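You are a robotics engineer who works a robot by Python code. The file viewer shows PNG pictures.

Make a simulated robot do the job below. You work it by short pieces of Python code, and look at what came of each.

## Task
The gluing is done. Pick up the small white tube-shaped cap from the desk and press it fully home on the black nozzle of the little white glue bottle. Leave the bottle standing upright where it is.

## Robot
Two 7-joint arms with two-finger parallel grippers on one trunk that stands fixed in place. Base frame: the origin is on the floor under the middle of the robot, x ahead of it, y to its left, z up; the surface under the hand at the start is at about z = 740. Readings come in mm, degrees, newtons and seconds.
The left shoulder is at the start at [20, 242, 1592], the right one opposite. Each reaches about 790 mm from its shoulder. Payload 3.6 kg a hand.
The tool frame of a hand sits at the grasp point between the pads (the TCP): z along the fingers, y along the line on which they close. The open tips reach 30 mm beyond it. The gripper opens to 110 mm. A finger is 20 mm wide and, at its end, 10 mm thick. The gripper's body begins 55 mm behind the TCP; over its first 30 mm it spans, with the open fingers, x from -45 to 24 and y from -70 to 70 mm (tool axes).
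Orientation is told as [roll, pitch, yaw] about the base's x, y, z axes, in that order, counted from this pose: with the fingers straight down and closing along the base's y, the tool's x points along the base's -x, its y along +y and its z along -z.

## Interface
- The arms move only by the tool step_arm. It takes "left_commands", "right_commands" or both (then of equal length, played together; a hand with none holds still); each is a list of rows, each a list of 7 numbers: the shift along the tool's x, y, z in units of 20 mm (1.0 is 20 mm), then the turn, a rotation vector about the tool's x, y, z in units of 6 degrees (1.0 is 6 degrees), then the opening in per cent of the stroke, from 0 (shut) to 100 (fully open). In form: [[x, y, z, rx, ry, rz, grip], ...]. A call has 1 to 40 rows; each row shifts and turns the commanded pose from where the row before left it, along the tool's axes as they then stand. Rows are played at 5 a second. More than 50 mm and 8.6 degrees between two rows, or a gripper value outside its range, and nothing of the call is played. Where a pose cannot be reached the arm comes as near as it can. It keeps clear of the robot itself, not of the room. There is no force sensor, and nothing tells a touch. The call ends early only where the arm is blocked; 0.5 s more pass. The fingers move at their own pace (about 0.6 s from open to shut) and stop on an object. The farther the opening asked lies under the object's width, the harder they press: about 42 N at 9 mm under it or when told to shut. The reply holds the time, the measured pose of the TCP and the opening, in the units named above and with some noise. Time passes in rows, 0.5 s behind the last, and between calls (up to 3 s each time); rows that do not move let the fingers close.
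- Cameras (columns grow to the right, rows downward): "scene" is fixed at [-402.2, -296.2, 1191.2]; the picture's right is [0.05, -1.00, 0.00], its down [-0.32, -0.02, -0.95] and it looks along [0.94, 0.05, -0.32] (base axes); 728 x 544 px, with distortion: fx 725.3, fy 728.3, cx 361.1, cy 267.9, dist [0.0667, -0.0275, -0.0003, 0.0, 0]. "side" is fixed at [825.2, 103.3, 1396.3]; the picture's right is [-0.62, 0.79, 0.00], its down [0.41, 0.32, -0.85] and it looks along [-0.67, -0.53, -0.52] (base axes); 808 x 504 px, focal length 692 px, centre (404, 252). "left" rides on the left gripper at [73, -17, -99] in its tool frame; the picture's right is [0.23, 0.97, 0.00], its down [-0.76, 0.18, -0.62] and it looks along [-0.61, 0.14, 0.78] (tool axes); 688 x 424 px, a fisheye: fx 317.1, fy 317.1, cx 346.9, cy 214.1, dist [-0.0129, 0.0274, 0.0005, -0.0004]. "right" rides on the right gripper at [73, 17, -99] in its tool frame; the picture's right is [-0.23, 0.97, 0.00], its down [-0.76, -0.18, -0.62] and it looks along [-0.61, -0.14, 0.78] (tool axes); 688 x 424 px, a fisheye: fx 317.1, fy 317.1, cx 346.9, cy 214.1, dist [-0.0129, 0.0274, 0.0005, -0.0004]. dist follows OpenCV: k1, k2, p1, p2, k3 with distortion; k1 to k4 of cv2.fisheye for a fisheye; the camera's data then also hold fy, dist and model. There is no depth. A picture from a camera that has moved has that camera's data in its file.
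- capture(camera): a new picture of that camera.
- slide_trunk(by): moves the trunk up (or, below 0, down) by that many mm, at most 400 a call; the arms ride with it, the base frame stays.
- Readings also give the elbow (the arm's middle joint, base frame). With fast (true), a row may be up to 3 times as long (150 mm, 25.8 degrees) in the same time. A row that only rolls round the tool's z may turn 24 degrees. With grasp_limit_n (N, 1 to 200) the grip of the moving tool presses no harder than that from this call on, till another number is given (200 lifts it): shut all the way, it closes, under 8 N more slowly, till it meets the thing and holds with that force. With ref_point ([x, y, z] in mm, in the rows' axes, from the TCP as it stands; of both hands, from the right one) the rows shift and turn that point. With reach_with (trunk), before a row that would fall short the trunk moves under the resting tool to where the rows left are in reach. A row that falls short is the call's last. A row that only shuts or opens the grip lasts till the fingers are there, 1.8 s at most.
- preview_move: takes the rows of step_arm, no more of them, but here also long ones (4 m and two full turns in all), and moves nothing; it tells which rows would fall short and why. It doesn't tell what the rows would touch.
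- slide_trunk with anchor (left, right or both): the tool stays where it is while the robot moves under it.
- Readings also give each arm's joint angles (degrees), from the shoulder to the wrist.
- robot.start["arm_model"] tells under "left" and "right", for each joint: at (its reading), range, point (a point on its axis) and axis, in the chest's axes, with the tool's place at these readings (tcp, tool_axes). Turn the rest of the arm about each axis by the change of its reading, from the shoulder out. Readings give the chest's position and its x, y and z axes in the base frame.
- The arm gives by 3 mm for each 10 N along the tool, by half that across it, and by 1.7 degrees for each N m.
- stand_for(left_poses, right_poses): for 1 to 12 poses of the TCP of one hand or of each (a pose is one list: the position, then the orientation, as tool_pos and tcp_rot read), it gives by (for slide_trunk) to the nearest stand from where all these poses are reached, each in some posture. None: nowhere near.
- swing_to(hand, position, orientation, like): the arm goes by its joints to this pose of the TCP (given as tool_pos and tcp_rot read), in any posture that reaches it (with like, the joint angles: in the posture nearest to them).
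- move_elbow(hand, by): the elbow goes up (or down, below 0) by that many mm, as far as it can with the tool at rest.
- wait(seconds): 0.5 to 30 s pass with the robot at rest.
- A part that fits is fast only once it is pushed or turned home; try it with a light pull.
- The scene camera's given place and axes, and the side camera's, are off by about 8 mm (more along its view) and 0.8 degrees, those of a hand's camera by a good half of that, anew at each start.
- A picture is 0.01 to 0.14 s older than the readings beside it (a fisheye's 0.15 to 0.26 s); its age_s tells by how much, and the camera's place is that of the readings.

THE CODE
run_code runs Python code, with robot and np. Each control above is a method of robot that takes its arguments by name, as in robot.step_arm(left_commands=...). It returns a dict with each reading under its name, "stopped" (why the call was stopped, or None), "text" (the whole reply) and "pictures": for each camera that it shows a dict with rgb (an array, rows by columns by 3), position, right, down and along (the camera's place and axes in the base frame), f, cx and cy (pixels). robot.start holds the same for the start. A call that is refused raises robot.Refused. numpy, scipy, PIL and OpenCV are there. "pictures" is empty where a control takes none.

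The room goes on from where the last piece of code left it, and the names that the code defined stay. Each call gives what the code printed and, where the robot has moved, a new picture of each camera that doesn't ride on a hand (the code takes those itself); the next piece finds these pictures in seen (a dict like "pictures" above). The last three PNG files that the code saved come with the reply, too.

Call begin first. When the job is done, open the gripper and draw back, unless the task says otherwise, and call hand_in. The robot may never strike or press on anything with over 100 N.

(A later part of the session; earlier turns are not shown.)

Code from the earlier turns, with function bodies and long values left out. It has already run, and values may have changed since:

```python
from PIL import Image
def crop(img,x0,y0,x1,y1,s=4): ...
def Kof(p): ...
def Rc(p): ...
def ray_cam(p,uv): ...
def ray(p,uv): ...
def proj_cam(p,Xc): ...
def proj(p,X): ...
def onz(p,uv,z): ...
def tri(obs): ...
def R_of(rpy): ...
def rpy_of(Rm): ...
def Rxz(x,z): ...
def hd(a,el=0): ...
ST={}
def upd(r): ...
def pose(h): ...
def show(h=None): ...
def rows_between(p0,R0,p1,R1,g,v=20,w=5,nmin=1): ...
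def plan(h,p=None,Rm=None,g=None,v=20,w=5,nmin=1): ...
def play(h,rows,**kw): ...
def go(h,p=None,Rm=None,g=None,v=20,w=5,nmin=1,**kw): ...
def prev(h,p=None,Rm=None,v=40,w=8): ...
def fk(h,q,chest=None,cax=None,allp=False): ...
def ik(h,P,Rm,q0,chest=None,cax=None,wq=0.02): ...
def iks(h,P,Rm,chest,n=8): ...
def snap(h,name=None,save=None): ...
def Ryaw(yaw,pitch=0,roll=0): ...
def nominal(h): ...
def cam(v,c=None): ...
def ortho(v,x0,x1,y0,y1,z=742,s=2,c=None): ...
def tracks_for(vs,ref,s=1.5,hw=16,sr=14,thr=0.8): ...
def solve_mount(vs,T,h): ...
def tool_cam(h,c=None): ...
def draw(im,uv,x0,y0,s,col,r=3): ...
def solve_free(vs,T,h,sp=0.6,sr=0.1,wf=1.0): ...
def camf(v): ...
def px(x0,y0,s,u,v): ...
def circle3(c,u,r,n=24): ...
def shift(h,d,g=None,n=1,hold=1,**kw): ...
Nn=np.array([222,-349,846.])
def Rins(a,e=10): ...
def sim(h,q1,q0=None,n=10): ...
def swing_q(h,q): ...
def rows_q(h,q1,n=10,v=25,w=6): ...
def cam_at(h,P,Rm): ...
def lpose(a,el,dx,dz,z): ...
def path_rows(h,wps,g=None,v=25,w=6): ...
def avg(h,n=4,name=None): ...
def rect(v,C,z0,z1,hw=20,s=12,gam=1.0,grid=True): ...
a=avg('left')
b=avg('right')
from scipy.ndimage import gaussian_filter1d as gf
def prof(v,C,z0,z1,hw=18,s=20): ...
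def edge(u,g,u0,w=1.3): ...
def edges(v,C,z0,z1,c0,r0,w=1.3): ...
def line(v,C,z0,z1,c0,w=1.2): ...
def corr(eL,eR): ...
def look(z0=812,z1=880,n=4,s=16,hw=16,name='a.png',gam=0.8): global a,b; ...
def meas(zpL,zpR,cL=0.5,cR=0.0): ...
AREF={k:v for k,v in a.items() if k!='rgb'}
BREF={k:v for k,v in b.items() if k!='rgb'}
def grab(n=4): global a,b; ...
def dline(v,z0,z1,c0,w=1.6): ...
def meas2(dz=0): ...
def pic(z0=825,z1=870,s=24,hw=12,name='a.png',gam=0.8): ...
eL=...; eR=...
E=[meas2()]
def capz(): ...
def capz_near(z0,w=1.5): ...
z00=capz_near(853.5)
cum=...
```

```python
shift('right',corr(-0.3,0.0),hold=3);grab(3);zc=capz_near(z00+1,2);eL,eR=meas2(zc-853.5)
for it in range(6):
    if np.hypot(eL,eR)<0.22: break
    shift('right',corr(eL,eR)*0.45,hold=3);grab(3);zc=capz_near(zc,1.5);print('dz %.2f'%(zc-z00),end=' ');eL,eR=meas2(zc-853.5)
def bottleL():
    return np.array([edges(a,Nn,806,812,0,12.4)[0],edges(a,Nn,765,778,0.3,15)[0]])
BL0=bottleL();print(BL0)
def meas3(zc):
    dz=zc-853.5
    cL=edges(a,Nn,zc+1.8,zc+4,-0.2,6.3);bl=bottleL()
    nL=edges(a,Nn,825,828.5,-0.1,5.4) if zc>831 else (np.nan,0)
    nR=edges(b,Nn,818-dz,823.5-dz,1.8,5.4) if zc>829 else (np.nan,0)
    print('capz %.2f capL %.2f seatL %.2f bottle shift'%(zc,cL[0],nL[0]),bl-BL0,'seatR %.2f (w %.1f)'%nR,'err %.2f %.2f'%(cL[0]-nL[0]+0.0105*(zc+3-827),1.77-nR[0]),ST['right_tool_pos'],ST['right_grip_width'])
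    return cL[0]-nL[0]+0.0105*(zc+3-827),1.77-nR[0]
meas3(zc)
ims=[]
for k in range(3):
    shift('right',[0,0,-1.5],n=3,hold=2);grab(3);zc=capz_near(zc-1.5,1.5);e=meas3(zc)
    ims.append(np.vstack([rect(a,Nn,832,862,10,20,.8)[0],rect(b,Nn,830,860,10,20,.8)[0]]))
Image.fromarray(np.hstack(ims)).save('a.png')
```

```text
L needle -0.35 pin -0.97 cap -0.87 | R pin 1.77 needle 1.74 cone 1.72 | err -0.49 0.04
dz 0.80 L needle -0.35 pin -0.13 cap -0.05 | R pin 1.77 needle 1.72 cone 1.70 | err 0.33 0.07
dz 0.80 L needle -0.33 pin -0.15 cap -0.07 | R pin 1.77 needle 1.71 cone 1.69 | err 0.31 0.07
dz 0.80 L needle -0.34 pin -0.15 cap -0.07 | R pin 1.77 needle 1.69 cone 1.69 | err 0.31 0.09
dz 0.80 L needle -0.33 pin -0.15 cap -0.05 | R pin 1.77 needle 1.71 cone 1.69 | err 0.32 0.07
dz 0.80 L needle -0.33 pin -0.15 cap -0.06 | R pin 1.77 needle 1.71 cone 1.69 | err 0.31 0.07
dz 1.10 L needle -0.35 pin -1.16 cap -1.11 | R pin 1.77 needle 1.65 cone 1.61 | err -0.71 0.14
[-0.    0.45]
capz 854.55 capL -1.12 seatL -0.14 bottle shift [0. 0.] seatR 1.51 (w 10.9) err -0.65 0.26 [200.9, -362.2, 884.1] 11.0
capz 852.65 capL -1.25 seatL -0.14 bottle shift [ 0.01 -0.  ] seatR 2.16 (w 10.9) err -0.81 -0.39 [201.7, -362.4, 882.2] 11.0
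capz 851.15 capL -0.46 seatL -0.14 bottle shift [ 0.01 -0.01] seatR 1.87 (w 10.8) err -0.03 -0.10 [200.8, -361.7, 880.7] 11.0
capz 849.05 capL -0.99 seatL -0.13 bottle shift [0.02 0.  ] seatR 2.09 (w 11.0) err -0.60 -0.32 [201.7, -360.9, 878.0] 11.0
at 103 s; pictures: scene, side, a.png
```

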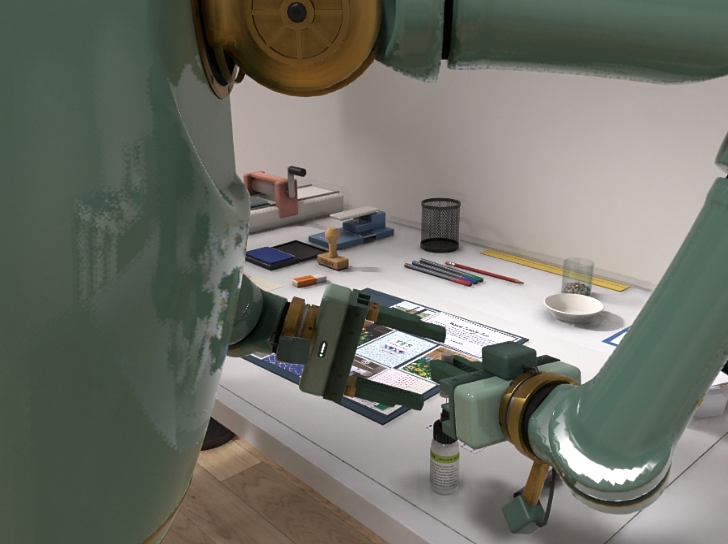

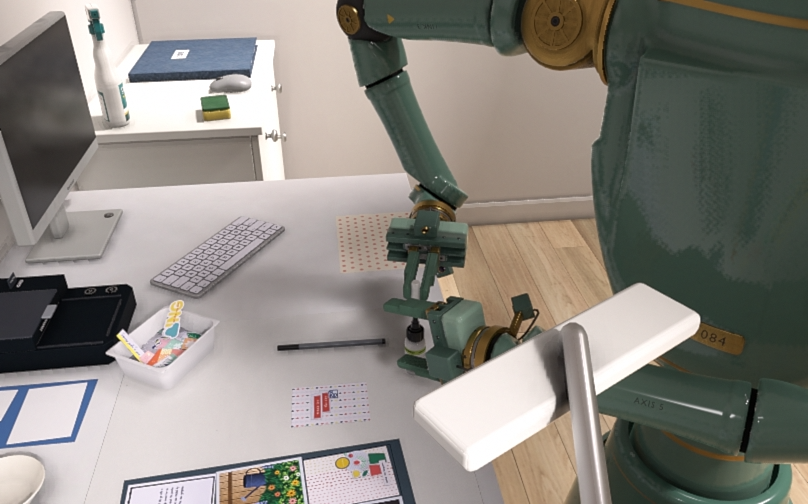

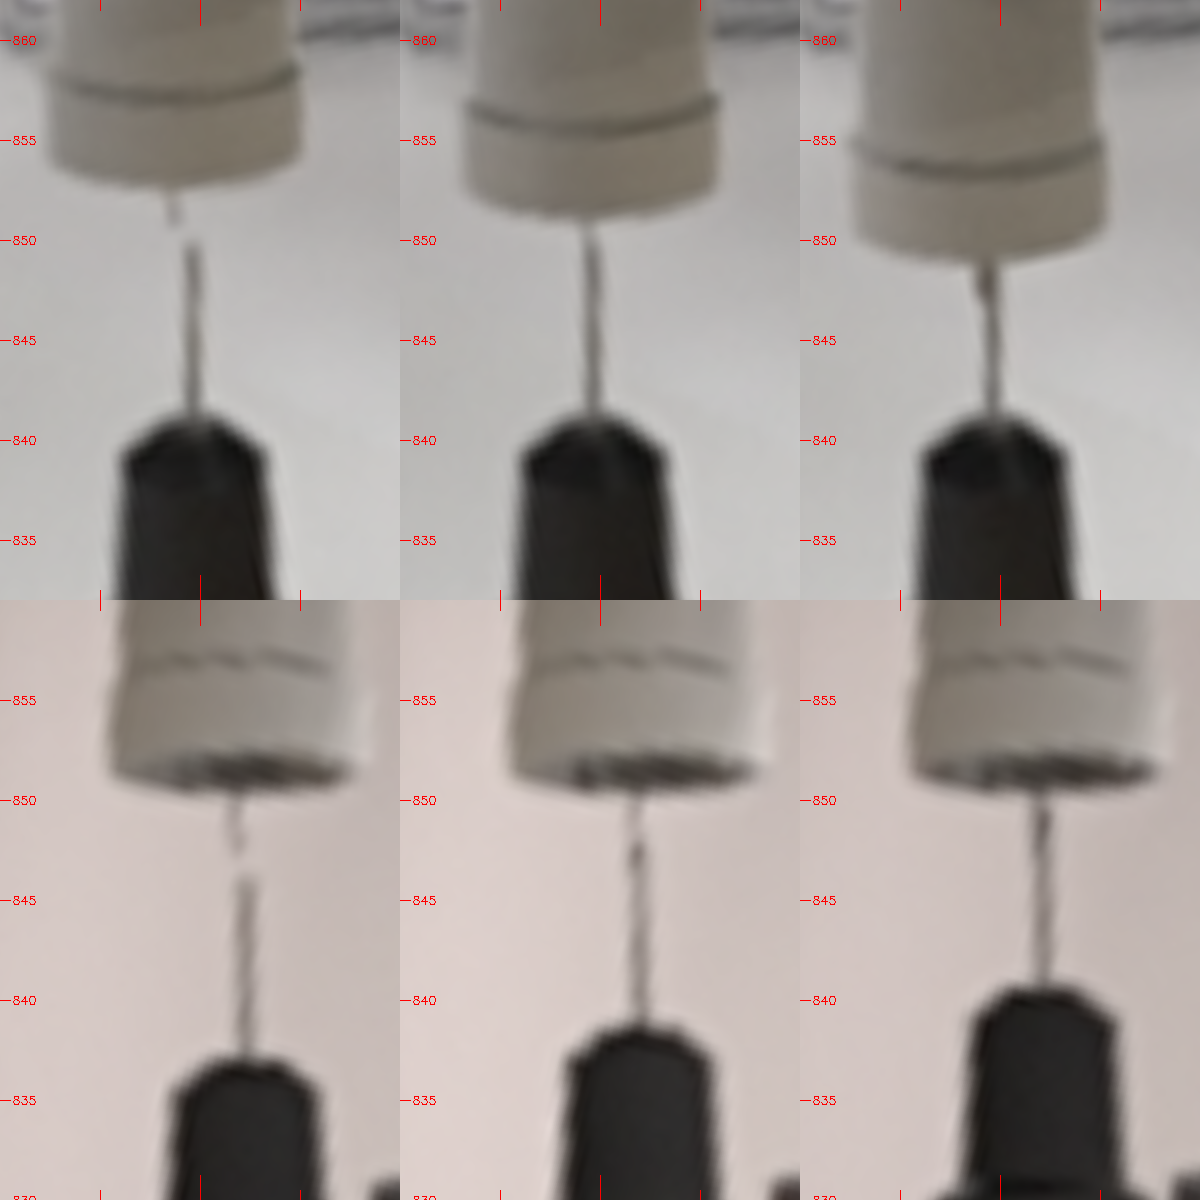

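```python
e=(-0.5,-0.27);gain=0.8
ims=[]
for k in range(7):
    shift('right',corr(*e)*gain+[0,0,-2.5],n=3,hold=2);gain=0.35;grab(2);zc=capz_near(zc-2.5,1.5);e=meas3(zc)
    if np.abs(bottleL()-BL0).max()>0.5 or np.isnan(e[0]): print('stop');break
pic(808,853)
```

```text
capz 847.05 capL -0.30 seatL -0.12 bottle shift [0.03 0.02] seatR 1.57 (w 10.9) err 0.07 0.20 [200.5, -362.5, 876.8] 11.0
capz 843.95 capL -1.13 seatL -0.13 bottle shift [0.03 0.02] seatR 2.04 (w 11.0) err -0.79 -0.27 [201.0, -361.7, 874.0] 11.0
capz 840.15 capL 0.09 seatL -0.15 bottle shift [ 0.   -0.01] seatR 2.25 (w 10.9) err 0.41 -0.48 [200.3, -361.5, 872.6] 11.0
capz 839.05 capL -0.40 seatL -0.15 bottle shift [ 0.   -0.01] seatR 2.24 (w 11.0) err -0.09 -0.47 [201.3, -361.2, 869.6] 11.0
capz 835.75 capL -1.14 seatL -0.15 bottle shift [-0.01 -0.01] seatR 2.22 (w 11.0) err -0.86 -0.45 [200.5, -362.5, 866.8] 11.0
capz 834.45 capL -0.40 seatL -0.14 bottle shift [0.01 0.01] seatR 1.26 (w 11.0) err -0.15 0.51 [200.5, -362.6, 864.3] 11.0
capz 830.85 capL -0.07 seatL nan bottle shift [ 0.01 -0.03] seatR 1.77 (w 11.0) err nan -0.00 [200.4, -362.0, 860.6] 11.0
stop
at 111 s; pictures: scene, side, a.png
```

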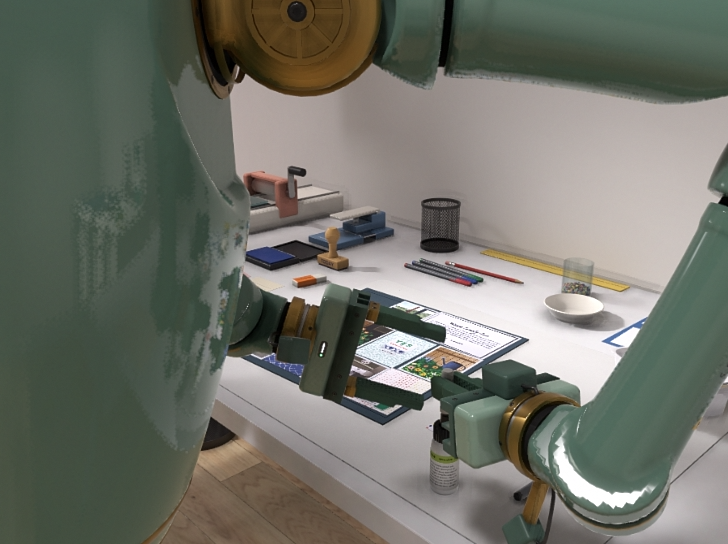

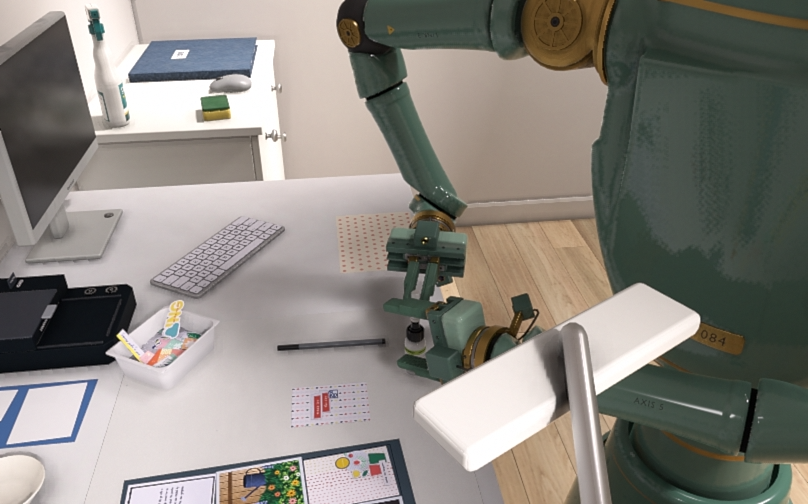

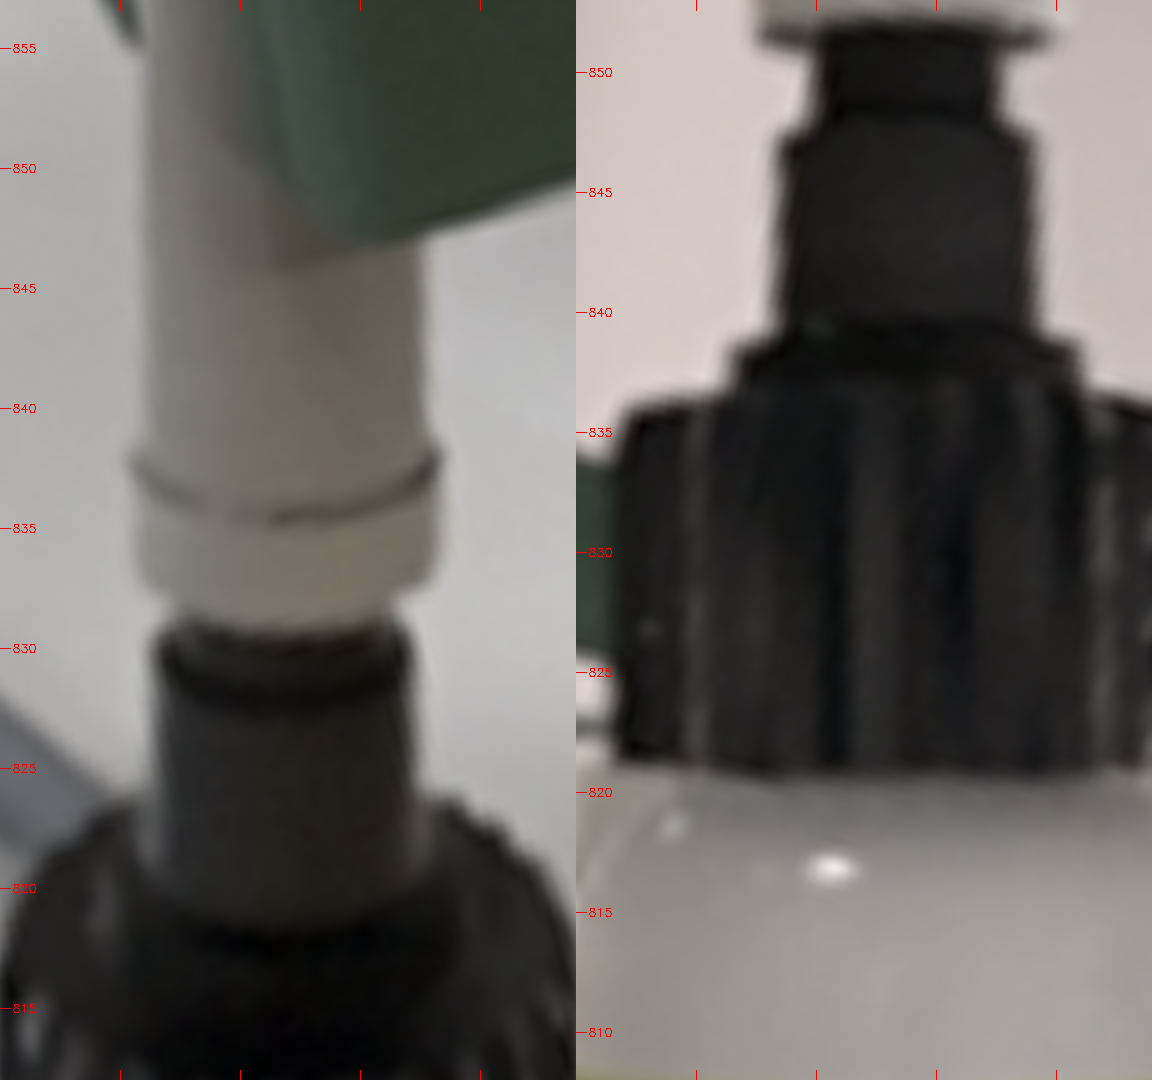

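```python
def zedge(v,u0,u1,zg,w=1.5):
    im,_=rect(v,Nn,zg-6,zg+6,16,10,grid=False);g=im[:,int((u0+16)*10):int((u1+16)*10)].mean((1,2));z=zg+6-(np.arange(len(g))+.5)/10
    d=np.abs(np.gradient(gf(g,2)));i=np.argmax(d*(np.abs(z-zg)<w));k=np.abs(z-z[i])<0.6;ww=np.maximum(d[k]-.5*d[i],0)
    return float((z[k]*ww).sum()/ww.sum())
zcol=zedge(b,-2,6,821);zm=zedge(b,-1,5,852);print(zcol,zm);ZCOL0=zcol
def meas4(step):
    global zc,zcol,zm
    zc=zedge(a,-2.5,2.5,zc-step*.6,step*.6+1);zcol=zedge(b,-2,6,zcol+step*.6,step*.6+1);zm=zedge(b,-1,5,zm,1.2)
    cL=edges(a,Nn,zc+7.5,zc+12,-0.2,5.8);bl=bottleL()-BL0
    cR=edges(b,Nn,zcol+3,zcol+11,1.8,12.4)
    print('capz %.2f capL %.2f'%(zc,cL[0]),'bottle',bl,'| R collar z %.2f u %.2f mouth %.2f gap %.2f'%(zcol,cR[0],zm,12.7-(zcol-ZCOL0)+(zm-852.0)),ST['right_tool_pos'],ST['right_tcp_rot'],ST['right_grip_width'])
    return bl
meas4(0);ims=[]
for k in range(5):
    shift('right',[0,0,-1.5],n=3,hold=2);grab(2);bl=meas4(1.5)
    ims.append(np.vstack([rect(a,Nn,805,845,14,11,.7)[0],rect(b,Nn,820,860,14,11,.7)[0]]))
    if np.abs(bl).max()>1.2: break
Image.fromarray(np.hstack(ims)).save('a.png')
```

```text
820.5082306471436 852.2899246081148
capz 830.73 capL -0.05 bottle [ 0.01 -0.03] | R collar z 820.51 u 1.74 mouth 852.29 gap 12.99 [200.4, -362.0, 860.6] [-0.9, -80.4, 28.7] 11.0
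capz 828.69 capL -0.35 bottle [ 0.02 -0.03] | R collar z 822.13 u 2.23 mouth 852.31 gap 11.40 [201.1, -361.7, 860.2] [-0.9, -80.5, 28.7] 11.0
capz 828.15 capL 0.46 bottle [ 0.02 -0.05] | R collar z 823.03 u 1.90 mouth 852.31 gap 10.49 [199.8, -361.8, 858.8] [-0.9, -80.5, 28.6] 11.0
capz 826.39 capL -0.04 bottle [ 0.03 -0.01] | R collar z 825.37 u 1.33 mouth 852.35 gap 8.19 [200.0, -362.8, 857.5] [-0.9, -80.5, 28.6] 11.0
capz 825.23 capL -0.53 bottle [ 0.01 -0.06] | R collar z 826.10 u 1.72 mouth 852.36 gap 7.47 [199.7, -362.7, 854.9] [-0.9, -80.5, 28.8] 11.0
capz 823.36 capL -0.09 bottle [ 0.02 -0.06] | R collar z 827.87 u 1.98 mouth 852.36 gap 5.69 [200.4, -362.1, 855.1] [-0.9, -80.5, 28.7] 11.0
at 117 s; pictures: scene, side, a.png
```

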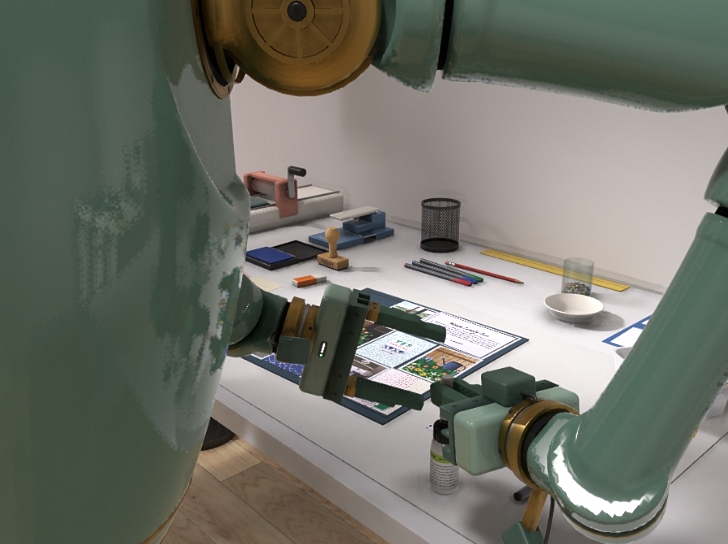

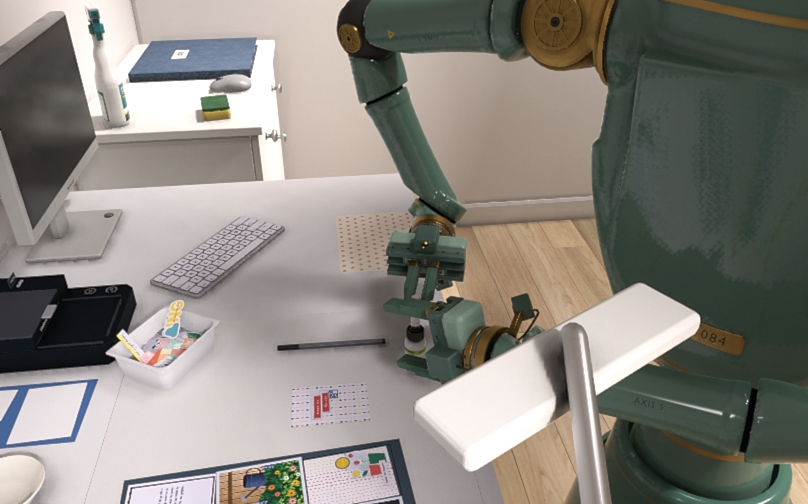

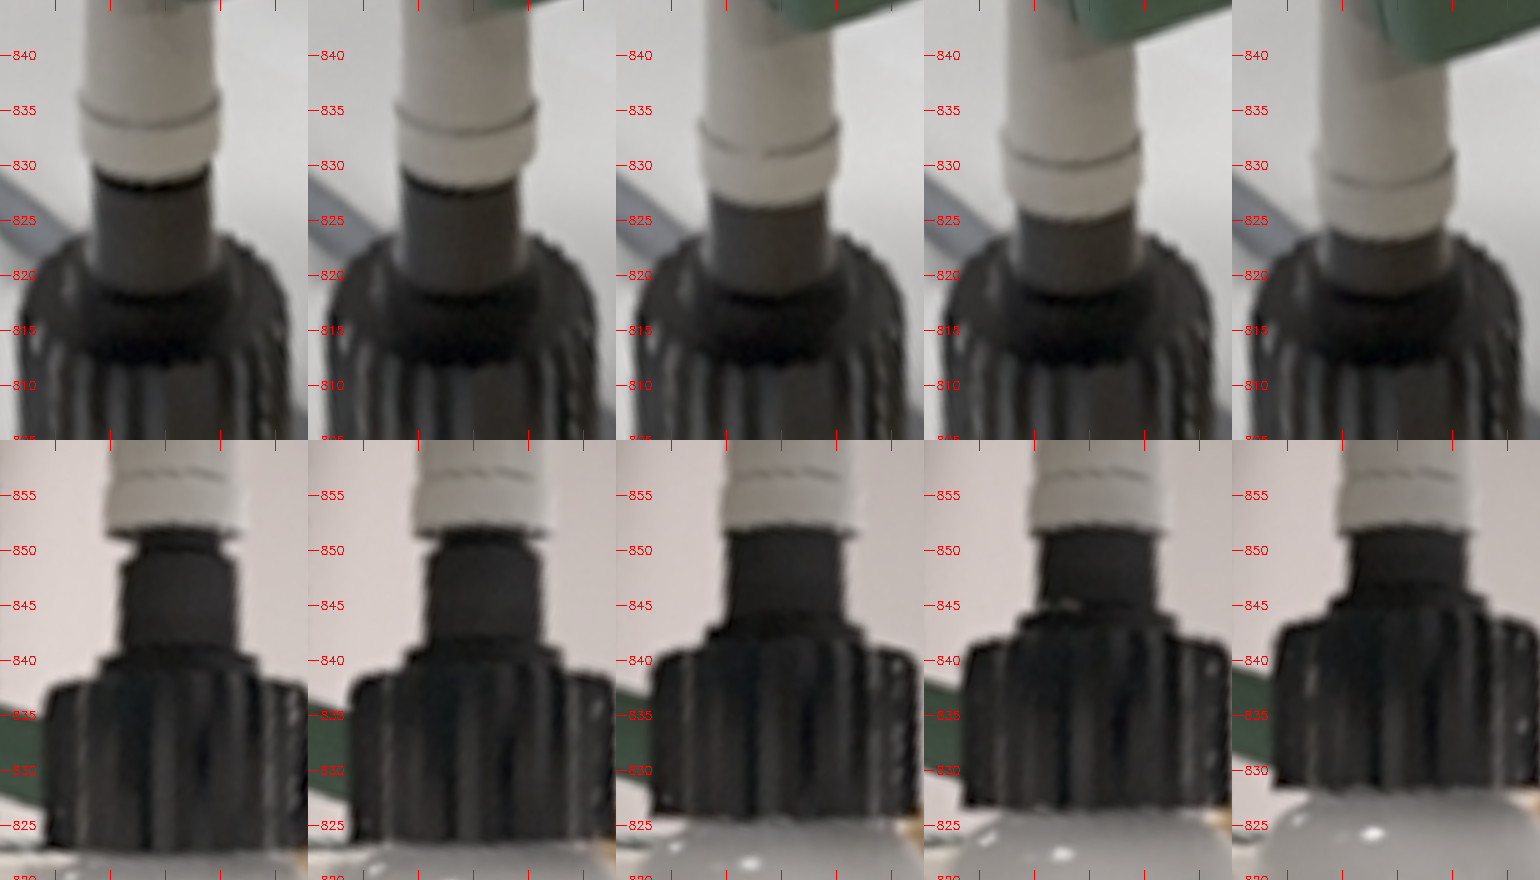

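```python
ims=[]
for k in range(5):
    shift('right',[0,0,-1.2],n=3,hold=2);grab(2);bl=meas4(1.5)
    ims.append(np.vstack([rect(a,Nn,805,845,14,11,.7)[0],rect(b,Nn,825,865,14,11,.7)[0]]))
    if np.abs(bl).max()>1.2 or abs(zm-852.3)>1: break
Image.fromarray(np.hstack(ims)).save('a.png')
```

```text
capz 821.84 capL -0.61 bottle [ 0.03 -0.04] | R collar z 829.44 u 1.58 mouth 852.35 gap 4.11 [199.4, -363.0, 852.6] [-0.9, -80.5, 28.7] 11.0
capz 820.52 capL 0.18 bottle [ 0.03 -0.07] | R collar z 830.60 u 2.16 mouth 852.37 gap 2.98 [200.3, -361.0, 853.2] [-0.9, -80.5, 28.7] 11.0
capz 819.15 capL -0.40 bottle [ 0.03 -0.06] | R collar z 831.75 u 2.03 mouth 852.36 gap 1.82 [201.2, -362.0, 850.5] [-0.9, -80.5, 28.7] 11.0
capz 817.97 capL -0.61 bottle [ 0.01 -0.06] | R collar z 833.63 u 1.58 mouth 852.25 gap -0.18 [201.0, -362.3, 849.6] [-0.9, -80.5, 28.7] 11.0
capz 817.39 capL -0.04 bottle [ 0.02 -0.08] | R collar z 834.80 u 2.08 mouth 853.02 gap -0.57 [200.1, -363.0, 847.8] [-0.9, -80.5, 28.7] 10.5
at 122 s; pictures: scene, side, a.png
```

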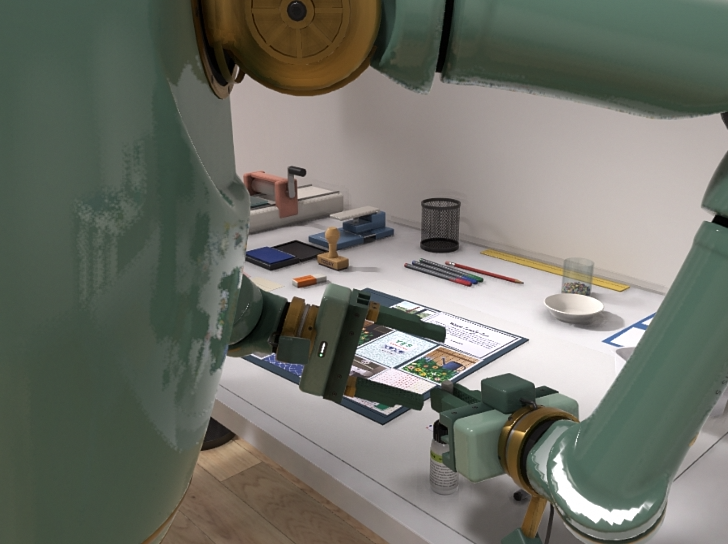

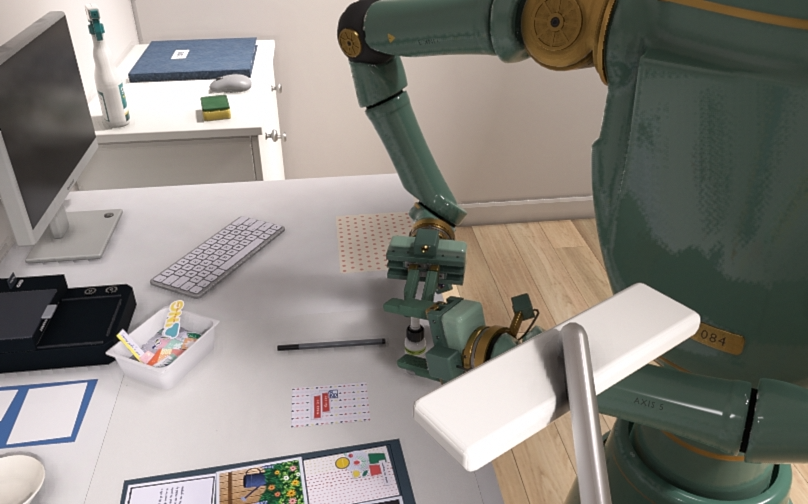

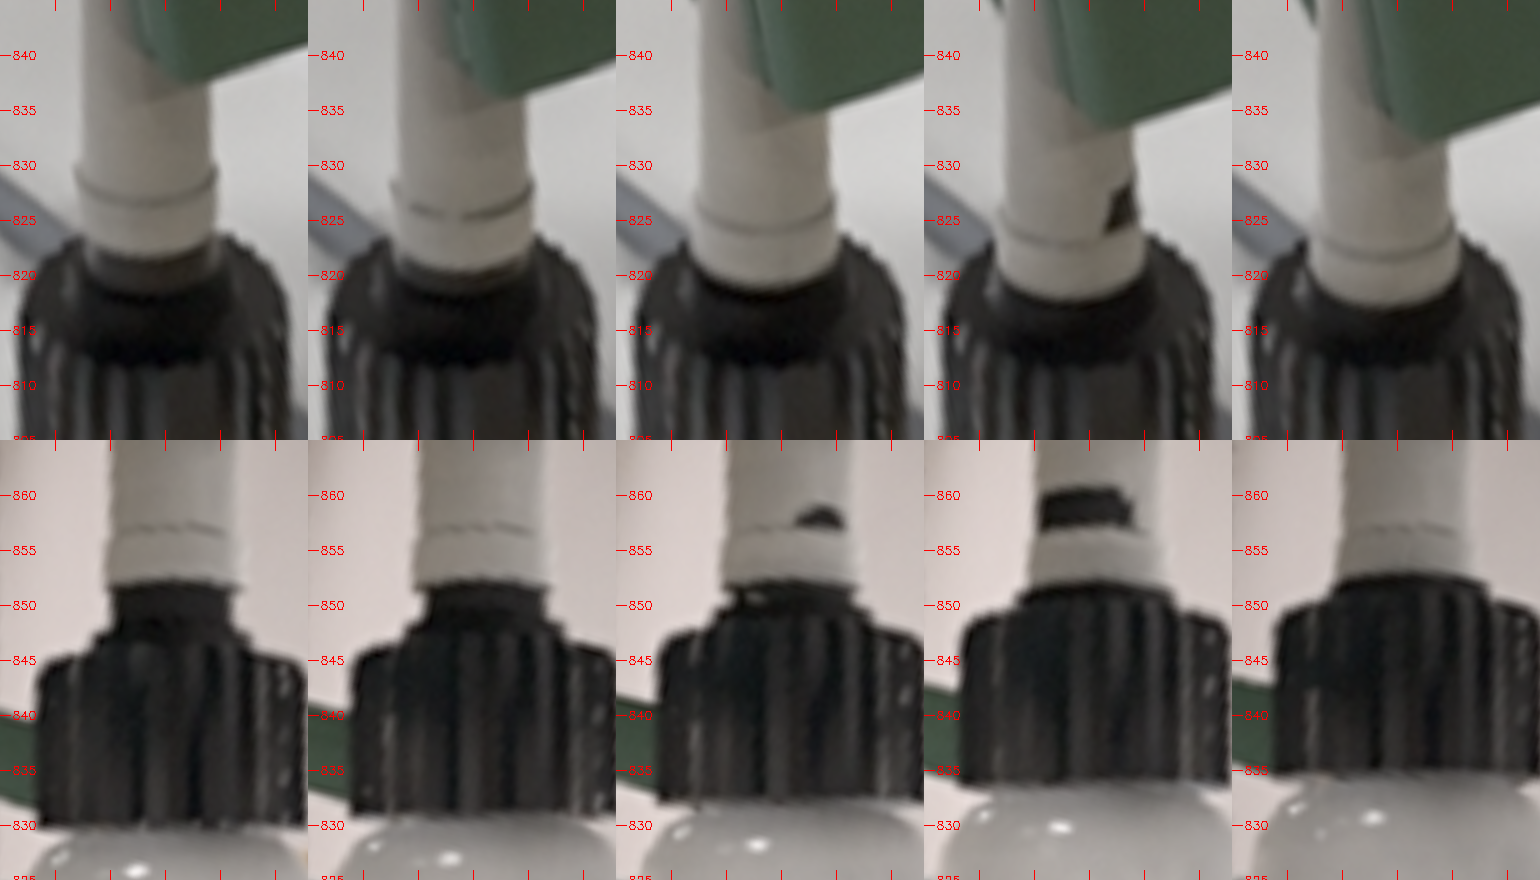

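```python
def rimline(v,zg,u0=-2.5,u1=2.5,w=2):
    im,_=rect(v,Nn,zg-6,zg+6,16,10,grid=False);g=im[:,int((u0+16)*10):int((u1+16)*10)].mean((1,2));z=zg+6-(np.arange(len(g))+.5)/10
    d=gf(g,8)-gf(g,1.5);i=np.argmax(d*(np.abs(z-zg)<w));return float(z[i])
ims=[np.vstack([rect(a,Nn,800,870,16,9,.7)[0],rect(b,Nn,825,895,16,9,.7)[0]])]
print('rim',rimline(a,821.7),'collar bottom L',zedge(a,-3,3,794,3))
for k in range(3):
    shift('right',[0,0,-1.0],n=3,hold=3);grab(3);bl=meas4(1.0);print('   rim',rimline(a,821.7),'collar bottom L',zedge(a,-3,3,794,3))
    ims.append(np.vstack([rect(a,Nn,800,870,16,9,.7)[0],rect(b,Nn,825,895,16,9,.7)[0]]))
    if np.abs(bl).max()>1.0: break
Image.fromarray(np.hstack(ims)).save('a.png')
```

```text
rim 821.6500000000001 collar bottom L 794.2393176209897
capz 817.50 capL -0.57 bottle [ 0.01 -0.08] | R collar z 835.44 u 1.83 mouth 854.23 gap 0.00 [200.6, -362.2, 848.0] [-0.9, -80.5, 28.7] 10.5
   rim 820.6500000000001 collar bottom L 794.2358338682845
capz 817.12 capL -0.80 bottle [-0.32 -0.39] | R collar z 837.11 u 2.03 mouth 855.21 gap -0.69 [201.2, -361.2, 847.1] [-1.2, -80.7, 28.9] 10.5
   rim 819.75 collar bottom L 793.8497214960422
capz 817.15 capL -0.93 bottle [-0.44 -0.52] | R collar z 837.10 u 2.02 mouth 855.22 gap -0.67 [201.3, -361.4, 847.0] [-0.8, -80.7, 28.6] 10.5
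   rim 819.75 collar bottom L 793.9759225017923
at 126 s; pictures: scene, side, a.png
```

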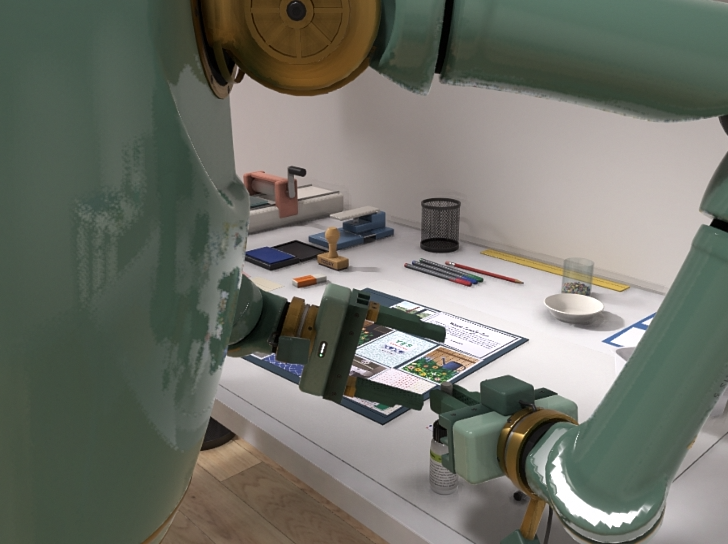

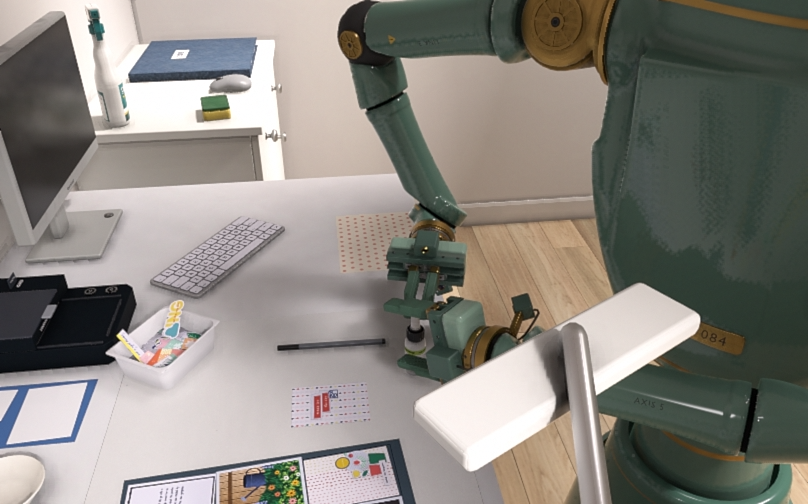

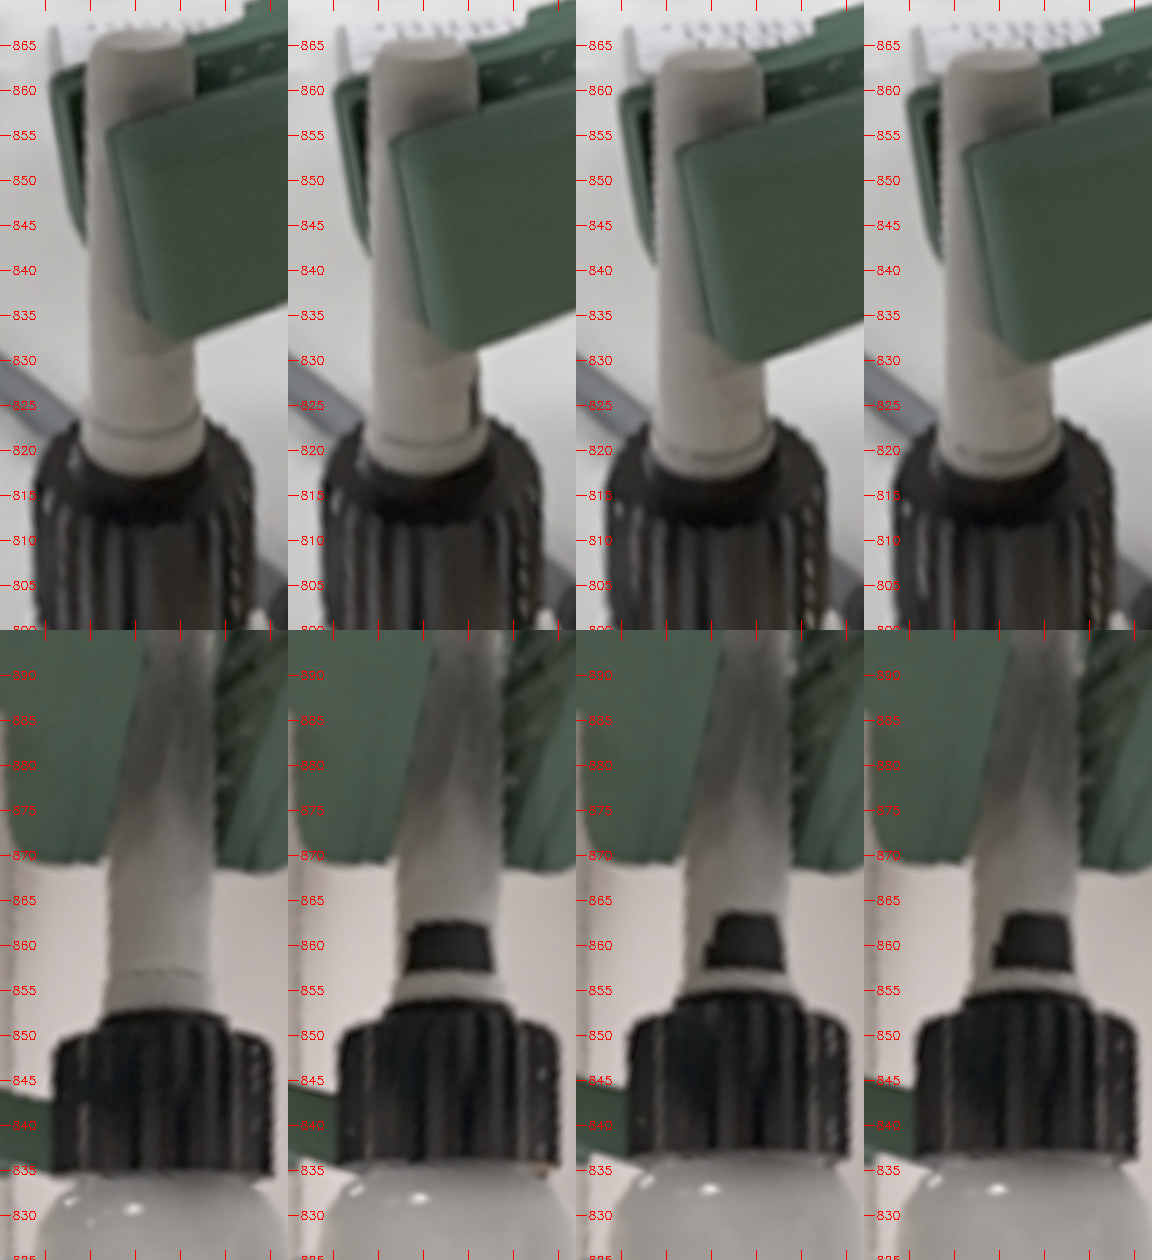

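```python
ims=[]
def captop(): return zedge(a,-3,1,862,2.5)
print('top',captop())
for k in range(3):
    shift('right',(-0.3*hd(28) if k==0 else 0*hd(28))+[0,0,-1.0],n=3,hold=3);grab(3);bl=meas4(1.0)
    rl=rimline(a,819.5,w=1.3);cb=zedge(a,-3,3,794,3);print('   rim',rl,'collar bottom L',cb,'diff',rl-cb,'top',captop(),captop()-cb)
    ims.append(np.vstack([rect(a,Nn,790,870,18,9,.7)[0],rect(b,Nn,825,885,18,9,.7)[0]]))
    if np.abs(bl).max()>1.5: break
Image.fromarray(np.hstack(ims)).save('a.png')
```

```text
top 864.5209195753097
capz 817.16 capL -1.15 bottle [-0.64 -0.75] | R collar z 837.12 u 2.02 mouth 855.24 gap -0.68 [201.3, -361.5, 846.8] [-0.7, -80.8, 28.5] 10.5
   rim 819.35 collar bottom L 793.9901431680846 diff 25.35985683191541 top 864.4453010386737 70.45515787058912
capz 817.08 capL -1.17 bottle [-0.72 -0.82] | R collar z 837.14 u 2.02 mouth 855.24 gap -0.69 [201.4, -361.4, 846.8] [-0.7, -80.8, 28.5] 10.5
   rim 819.35 collar bottom L 793.9698617345208 diff 25.380138265479218 top 864.3466257687414 70.37676403422063
capz 817.13 capL -1.74 bottle [-1.38 -1.36] | R collar z 837.34 u 2.05 mouth 855.37 gap -0.76 [203.1, -361.5, 847.3] [-1.0, -81.3, 28.7] 10.5
   rim 819.35 collar bottom L 793.9769296579735 diff 25.373070342026494 top 861.9848123813618 68.00788272338832
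at 130 s; pictures: scene, side, a.png
```

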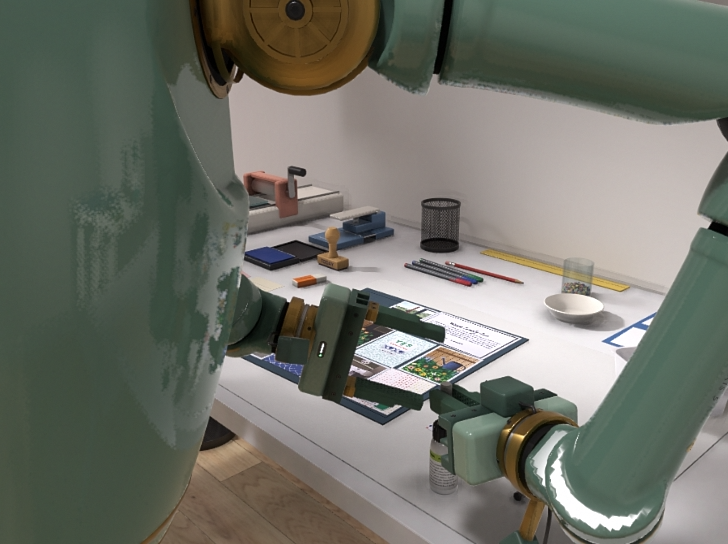

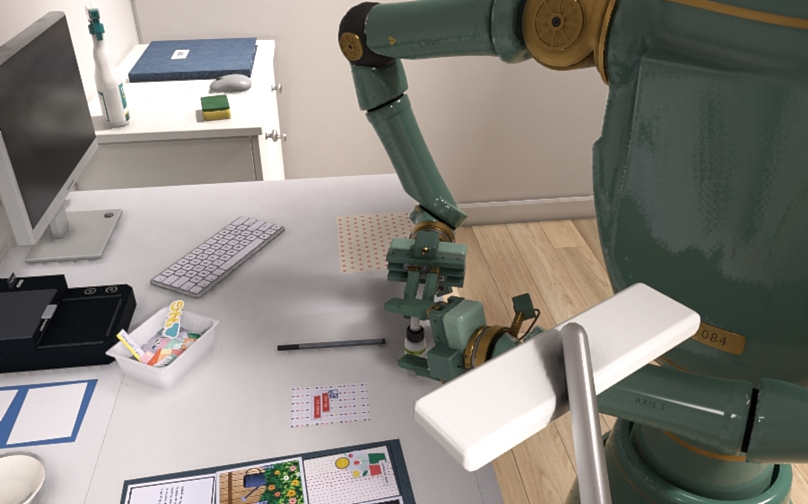

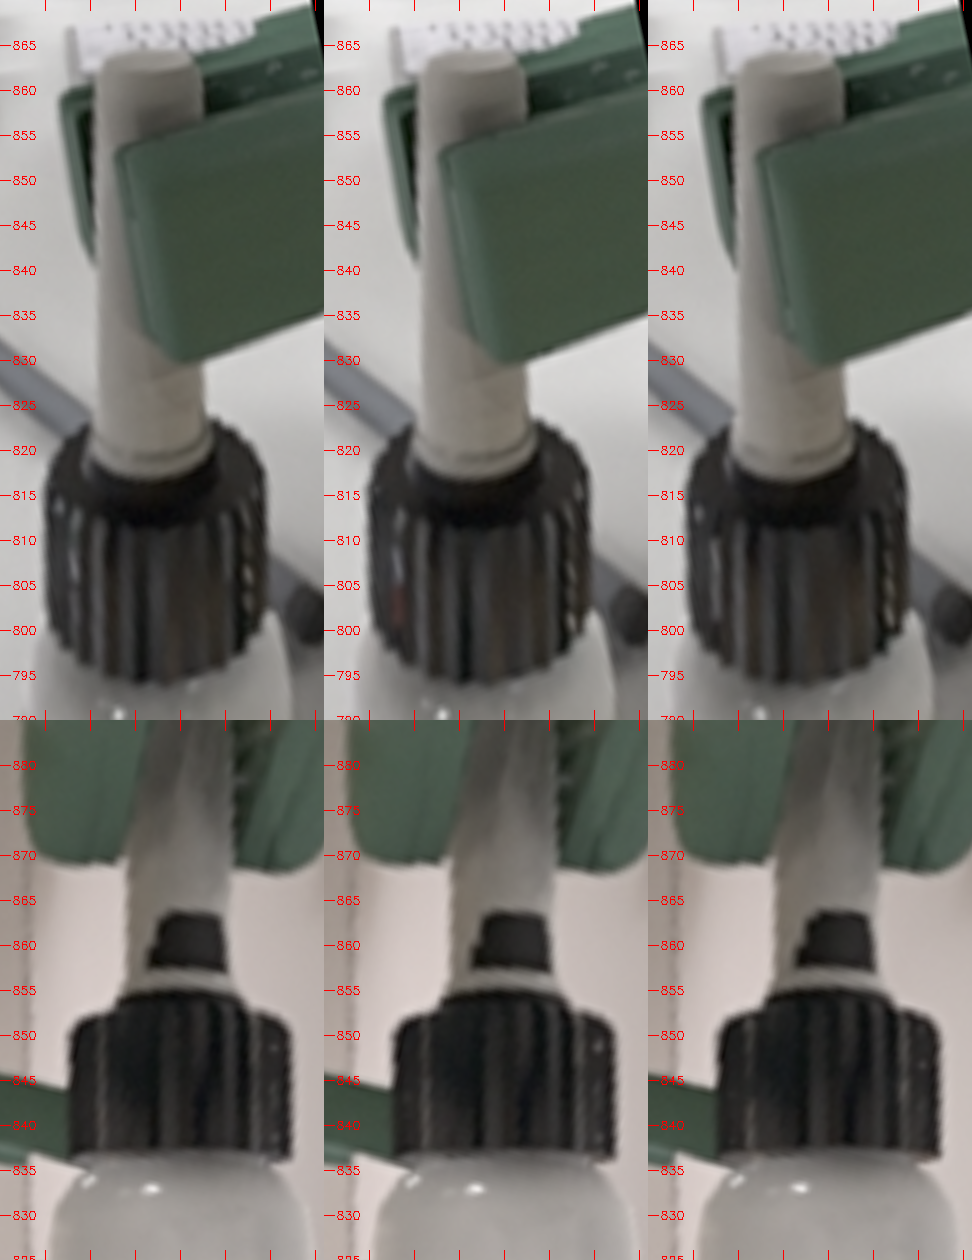

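```python
ims=[];up=0;cb=794.0
for k in range(7):
    st=1.5 if k<3 else 1.0
    shift('right',[0,0,st],n=3,hold=2);up+=st;grab(3)
    cb=zedge(a,-3,3,cb+.5,2);rl=rimline(a,cb+25.4,w=2.5);zc_=zedge(b,-2,6,837,2.5)
    print('up',up,'collar bottom L %.2f rim-collar %.2f'%(cb,rl-cb),'R collar %.2f'%zc_,'bottle',bottleL()-BL0,ST['right_tool_pos'],ST['right_tcp_rot'])
    ims.append(np.vstack([rect(a,Nn,725,870,18,6,.7)[0],rect(b,Nn,825,875,18,6,.7)[0]]))
    if cb>796 or rl-cb>27.4: break
Image.fromarray(np.hstack(ims)).save('a.png')
```

```text
up 1.5 collar bottom L 794.00 rim-collar 25.35 R collar 837.32 bottle [-0.86 -1.02] [203.0, -361.4, 847.5] [-1.1, -81.1, 28.8]
up 3.0 collar bottom L 793.98 rim-collar 25.45 R collar 837.24 bottle [-1.07 -1.1 ] [203.3, -361.4, 847.7] [-0.8, -80.9, 28.6]
up 4.5 collar bottom L 794.03 rim-collar 22.95 R collar 835.29 bottle [-0.47 -0.56] [201.3, -360.8, 848.6] [-0.9, -80.7, 28.7]
up 5.5 collar bottom L 794.15 rim-collar 27.35 R collar 835.09 bottle [-0.35 -0.45] [202.0, -361.9, 848.8] [-0.8, -80.5, 28.5]
up 6.5 collar bottom L 794.39 rim-collar 22.95 R collar 834.29 bottle [0.4  0.52] [200.2, -362.3, 849.8] [-1.0, -80.5, 28.8]
up 7.5 collar bottom L 794.76 rim-collar 23.05 R collar 834.28 bottle [0.25 0.45] [200.7, -361.0, 851.1] [-0.9, -80.5, 28.6]
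up 8.5 collar bottom L 796.09 rim-collar 22.95 R collar 834.29 bottle [-0.14  0.12] [201.0, -361.3, 851.6] [-0.9, -80.5, 28.6]
at 138 s; pictures: scene, side, a.png
```

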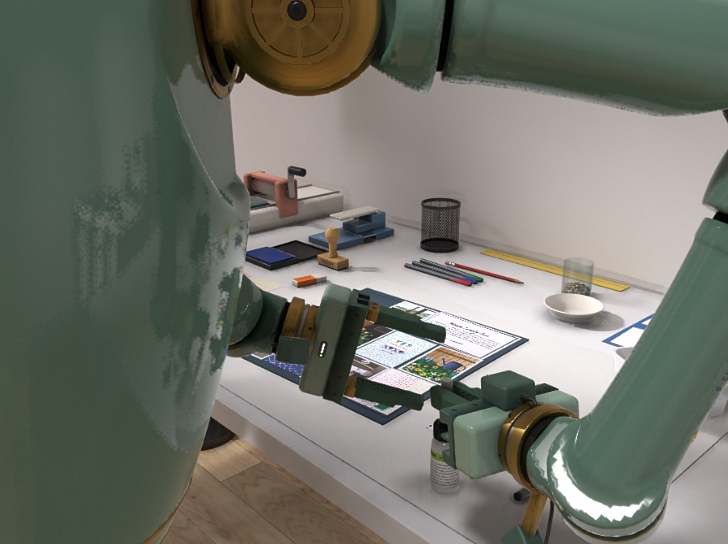

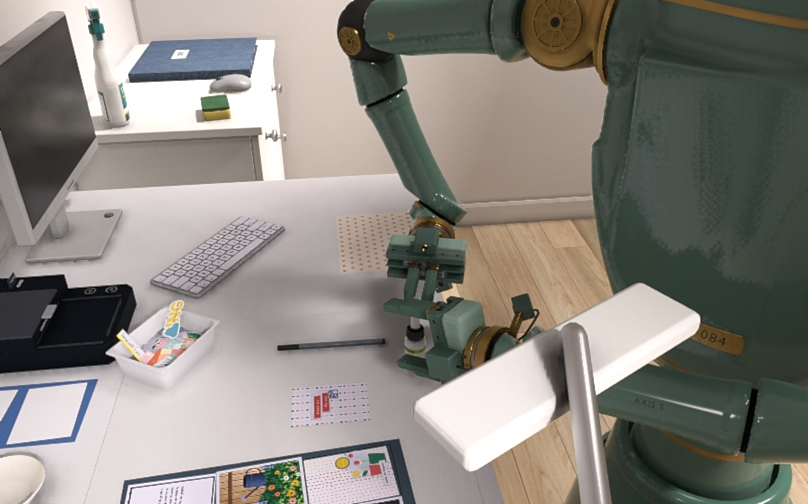

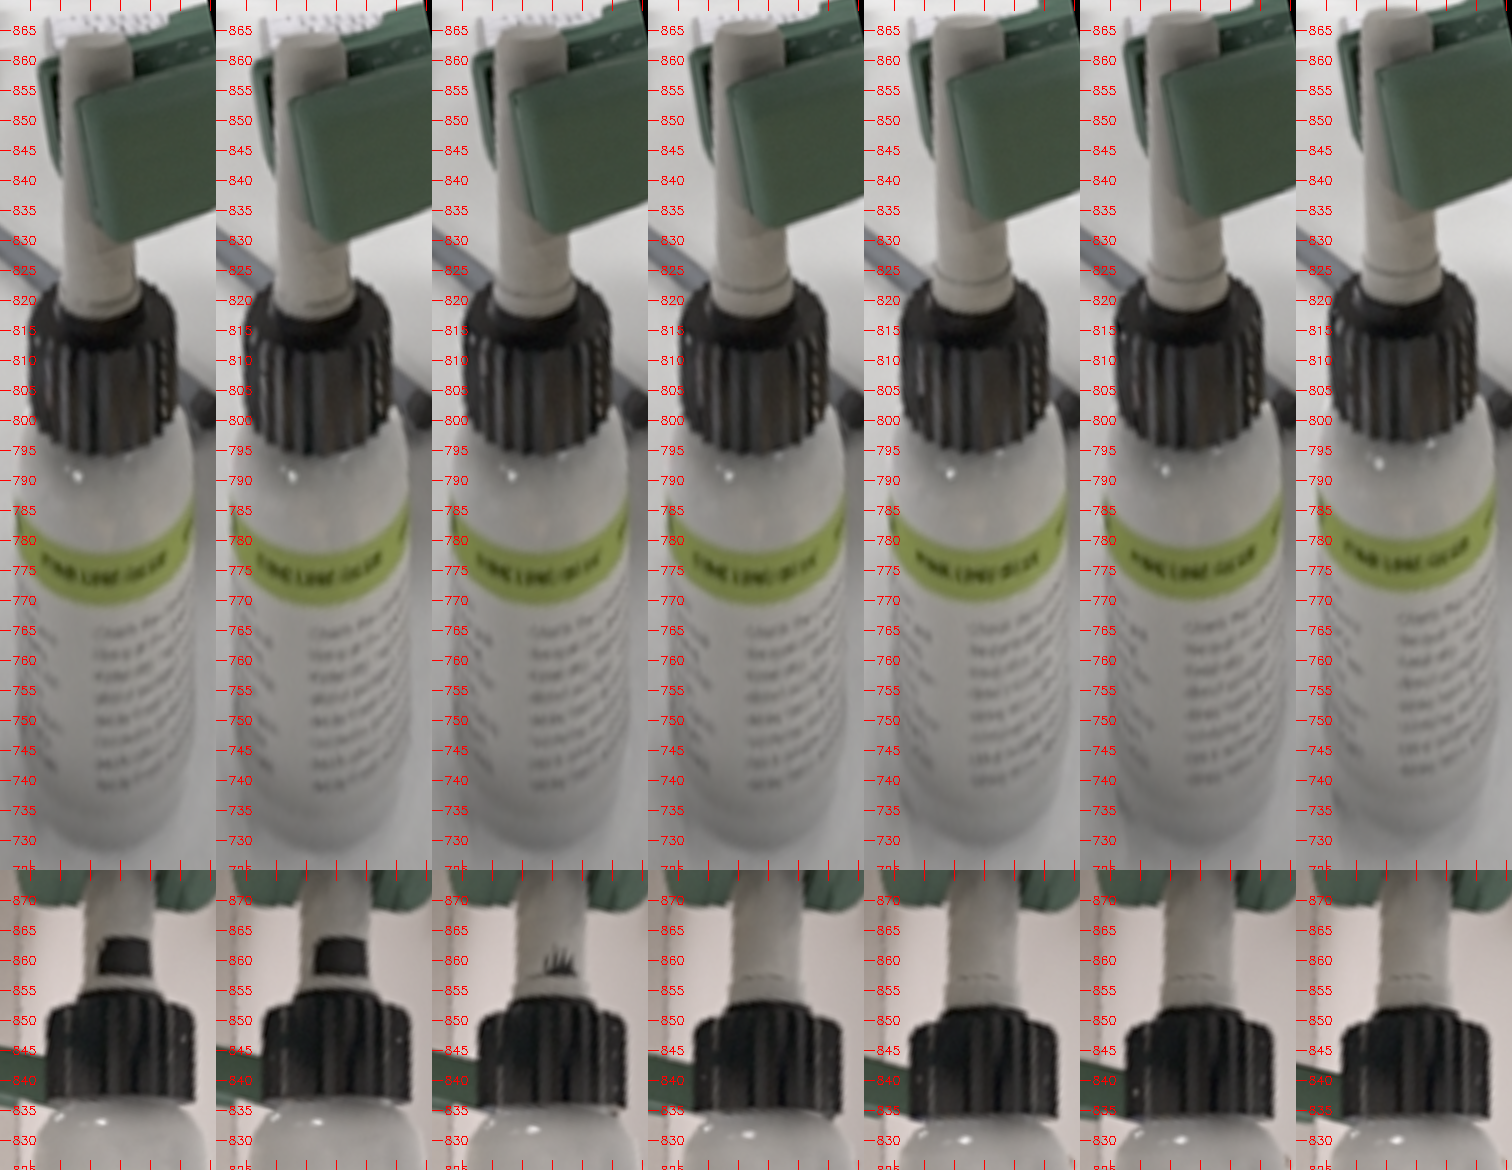

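```python
for st in (1.2,1.0,0.7):
    shift('right',[0,0,-st],n=3,hold=2);grab(2)
    cb=zedge(a,-3,3,cb-.7,2);zc_=zedge(b,-2,6,835,2.5)
    print('collar bottom L %.2f'%cb,'R collar %.2f'%zc_,'bottle',bottleL()-BL0,ST['right_tool_pos'])
    if zc_>834.55: break
if cb<794.6:
    play('right',[[0,0,0,0,0,0,g] for g in (8,11,14,18,24,30,30,30)]);grab(3)
    print('released: collar bottom L %.2f'%zedge(a,-3,3,794.2,2),'bottle',bottleL()-BL0,ST['right_grip_width'])
Image.fromarray(np.hstack([rect(a,Nn,725,875,22,7,.7)[0],rect(b,Nn,770,920,30,7,.7)[0]])).save('a.png')
```

```text
collar bottom L 794.77 R collar 833.53 bottle [-0.51 -0.22] [201.0, -361.4, 850.9]
collar bottom L 794.56 R collar 833.53 bottle [0.17 0.38] [201.0, -361.6, 850.8]
collar bottom L 794.62 R collar 833.53 bottle [0.03 0.1 ] [201.0, -361.8, 850.6]
at 141 s; pictures: scene, side, a.png
```

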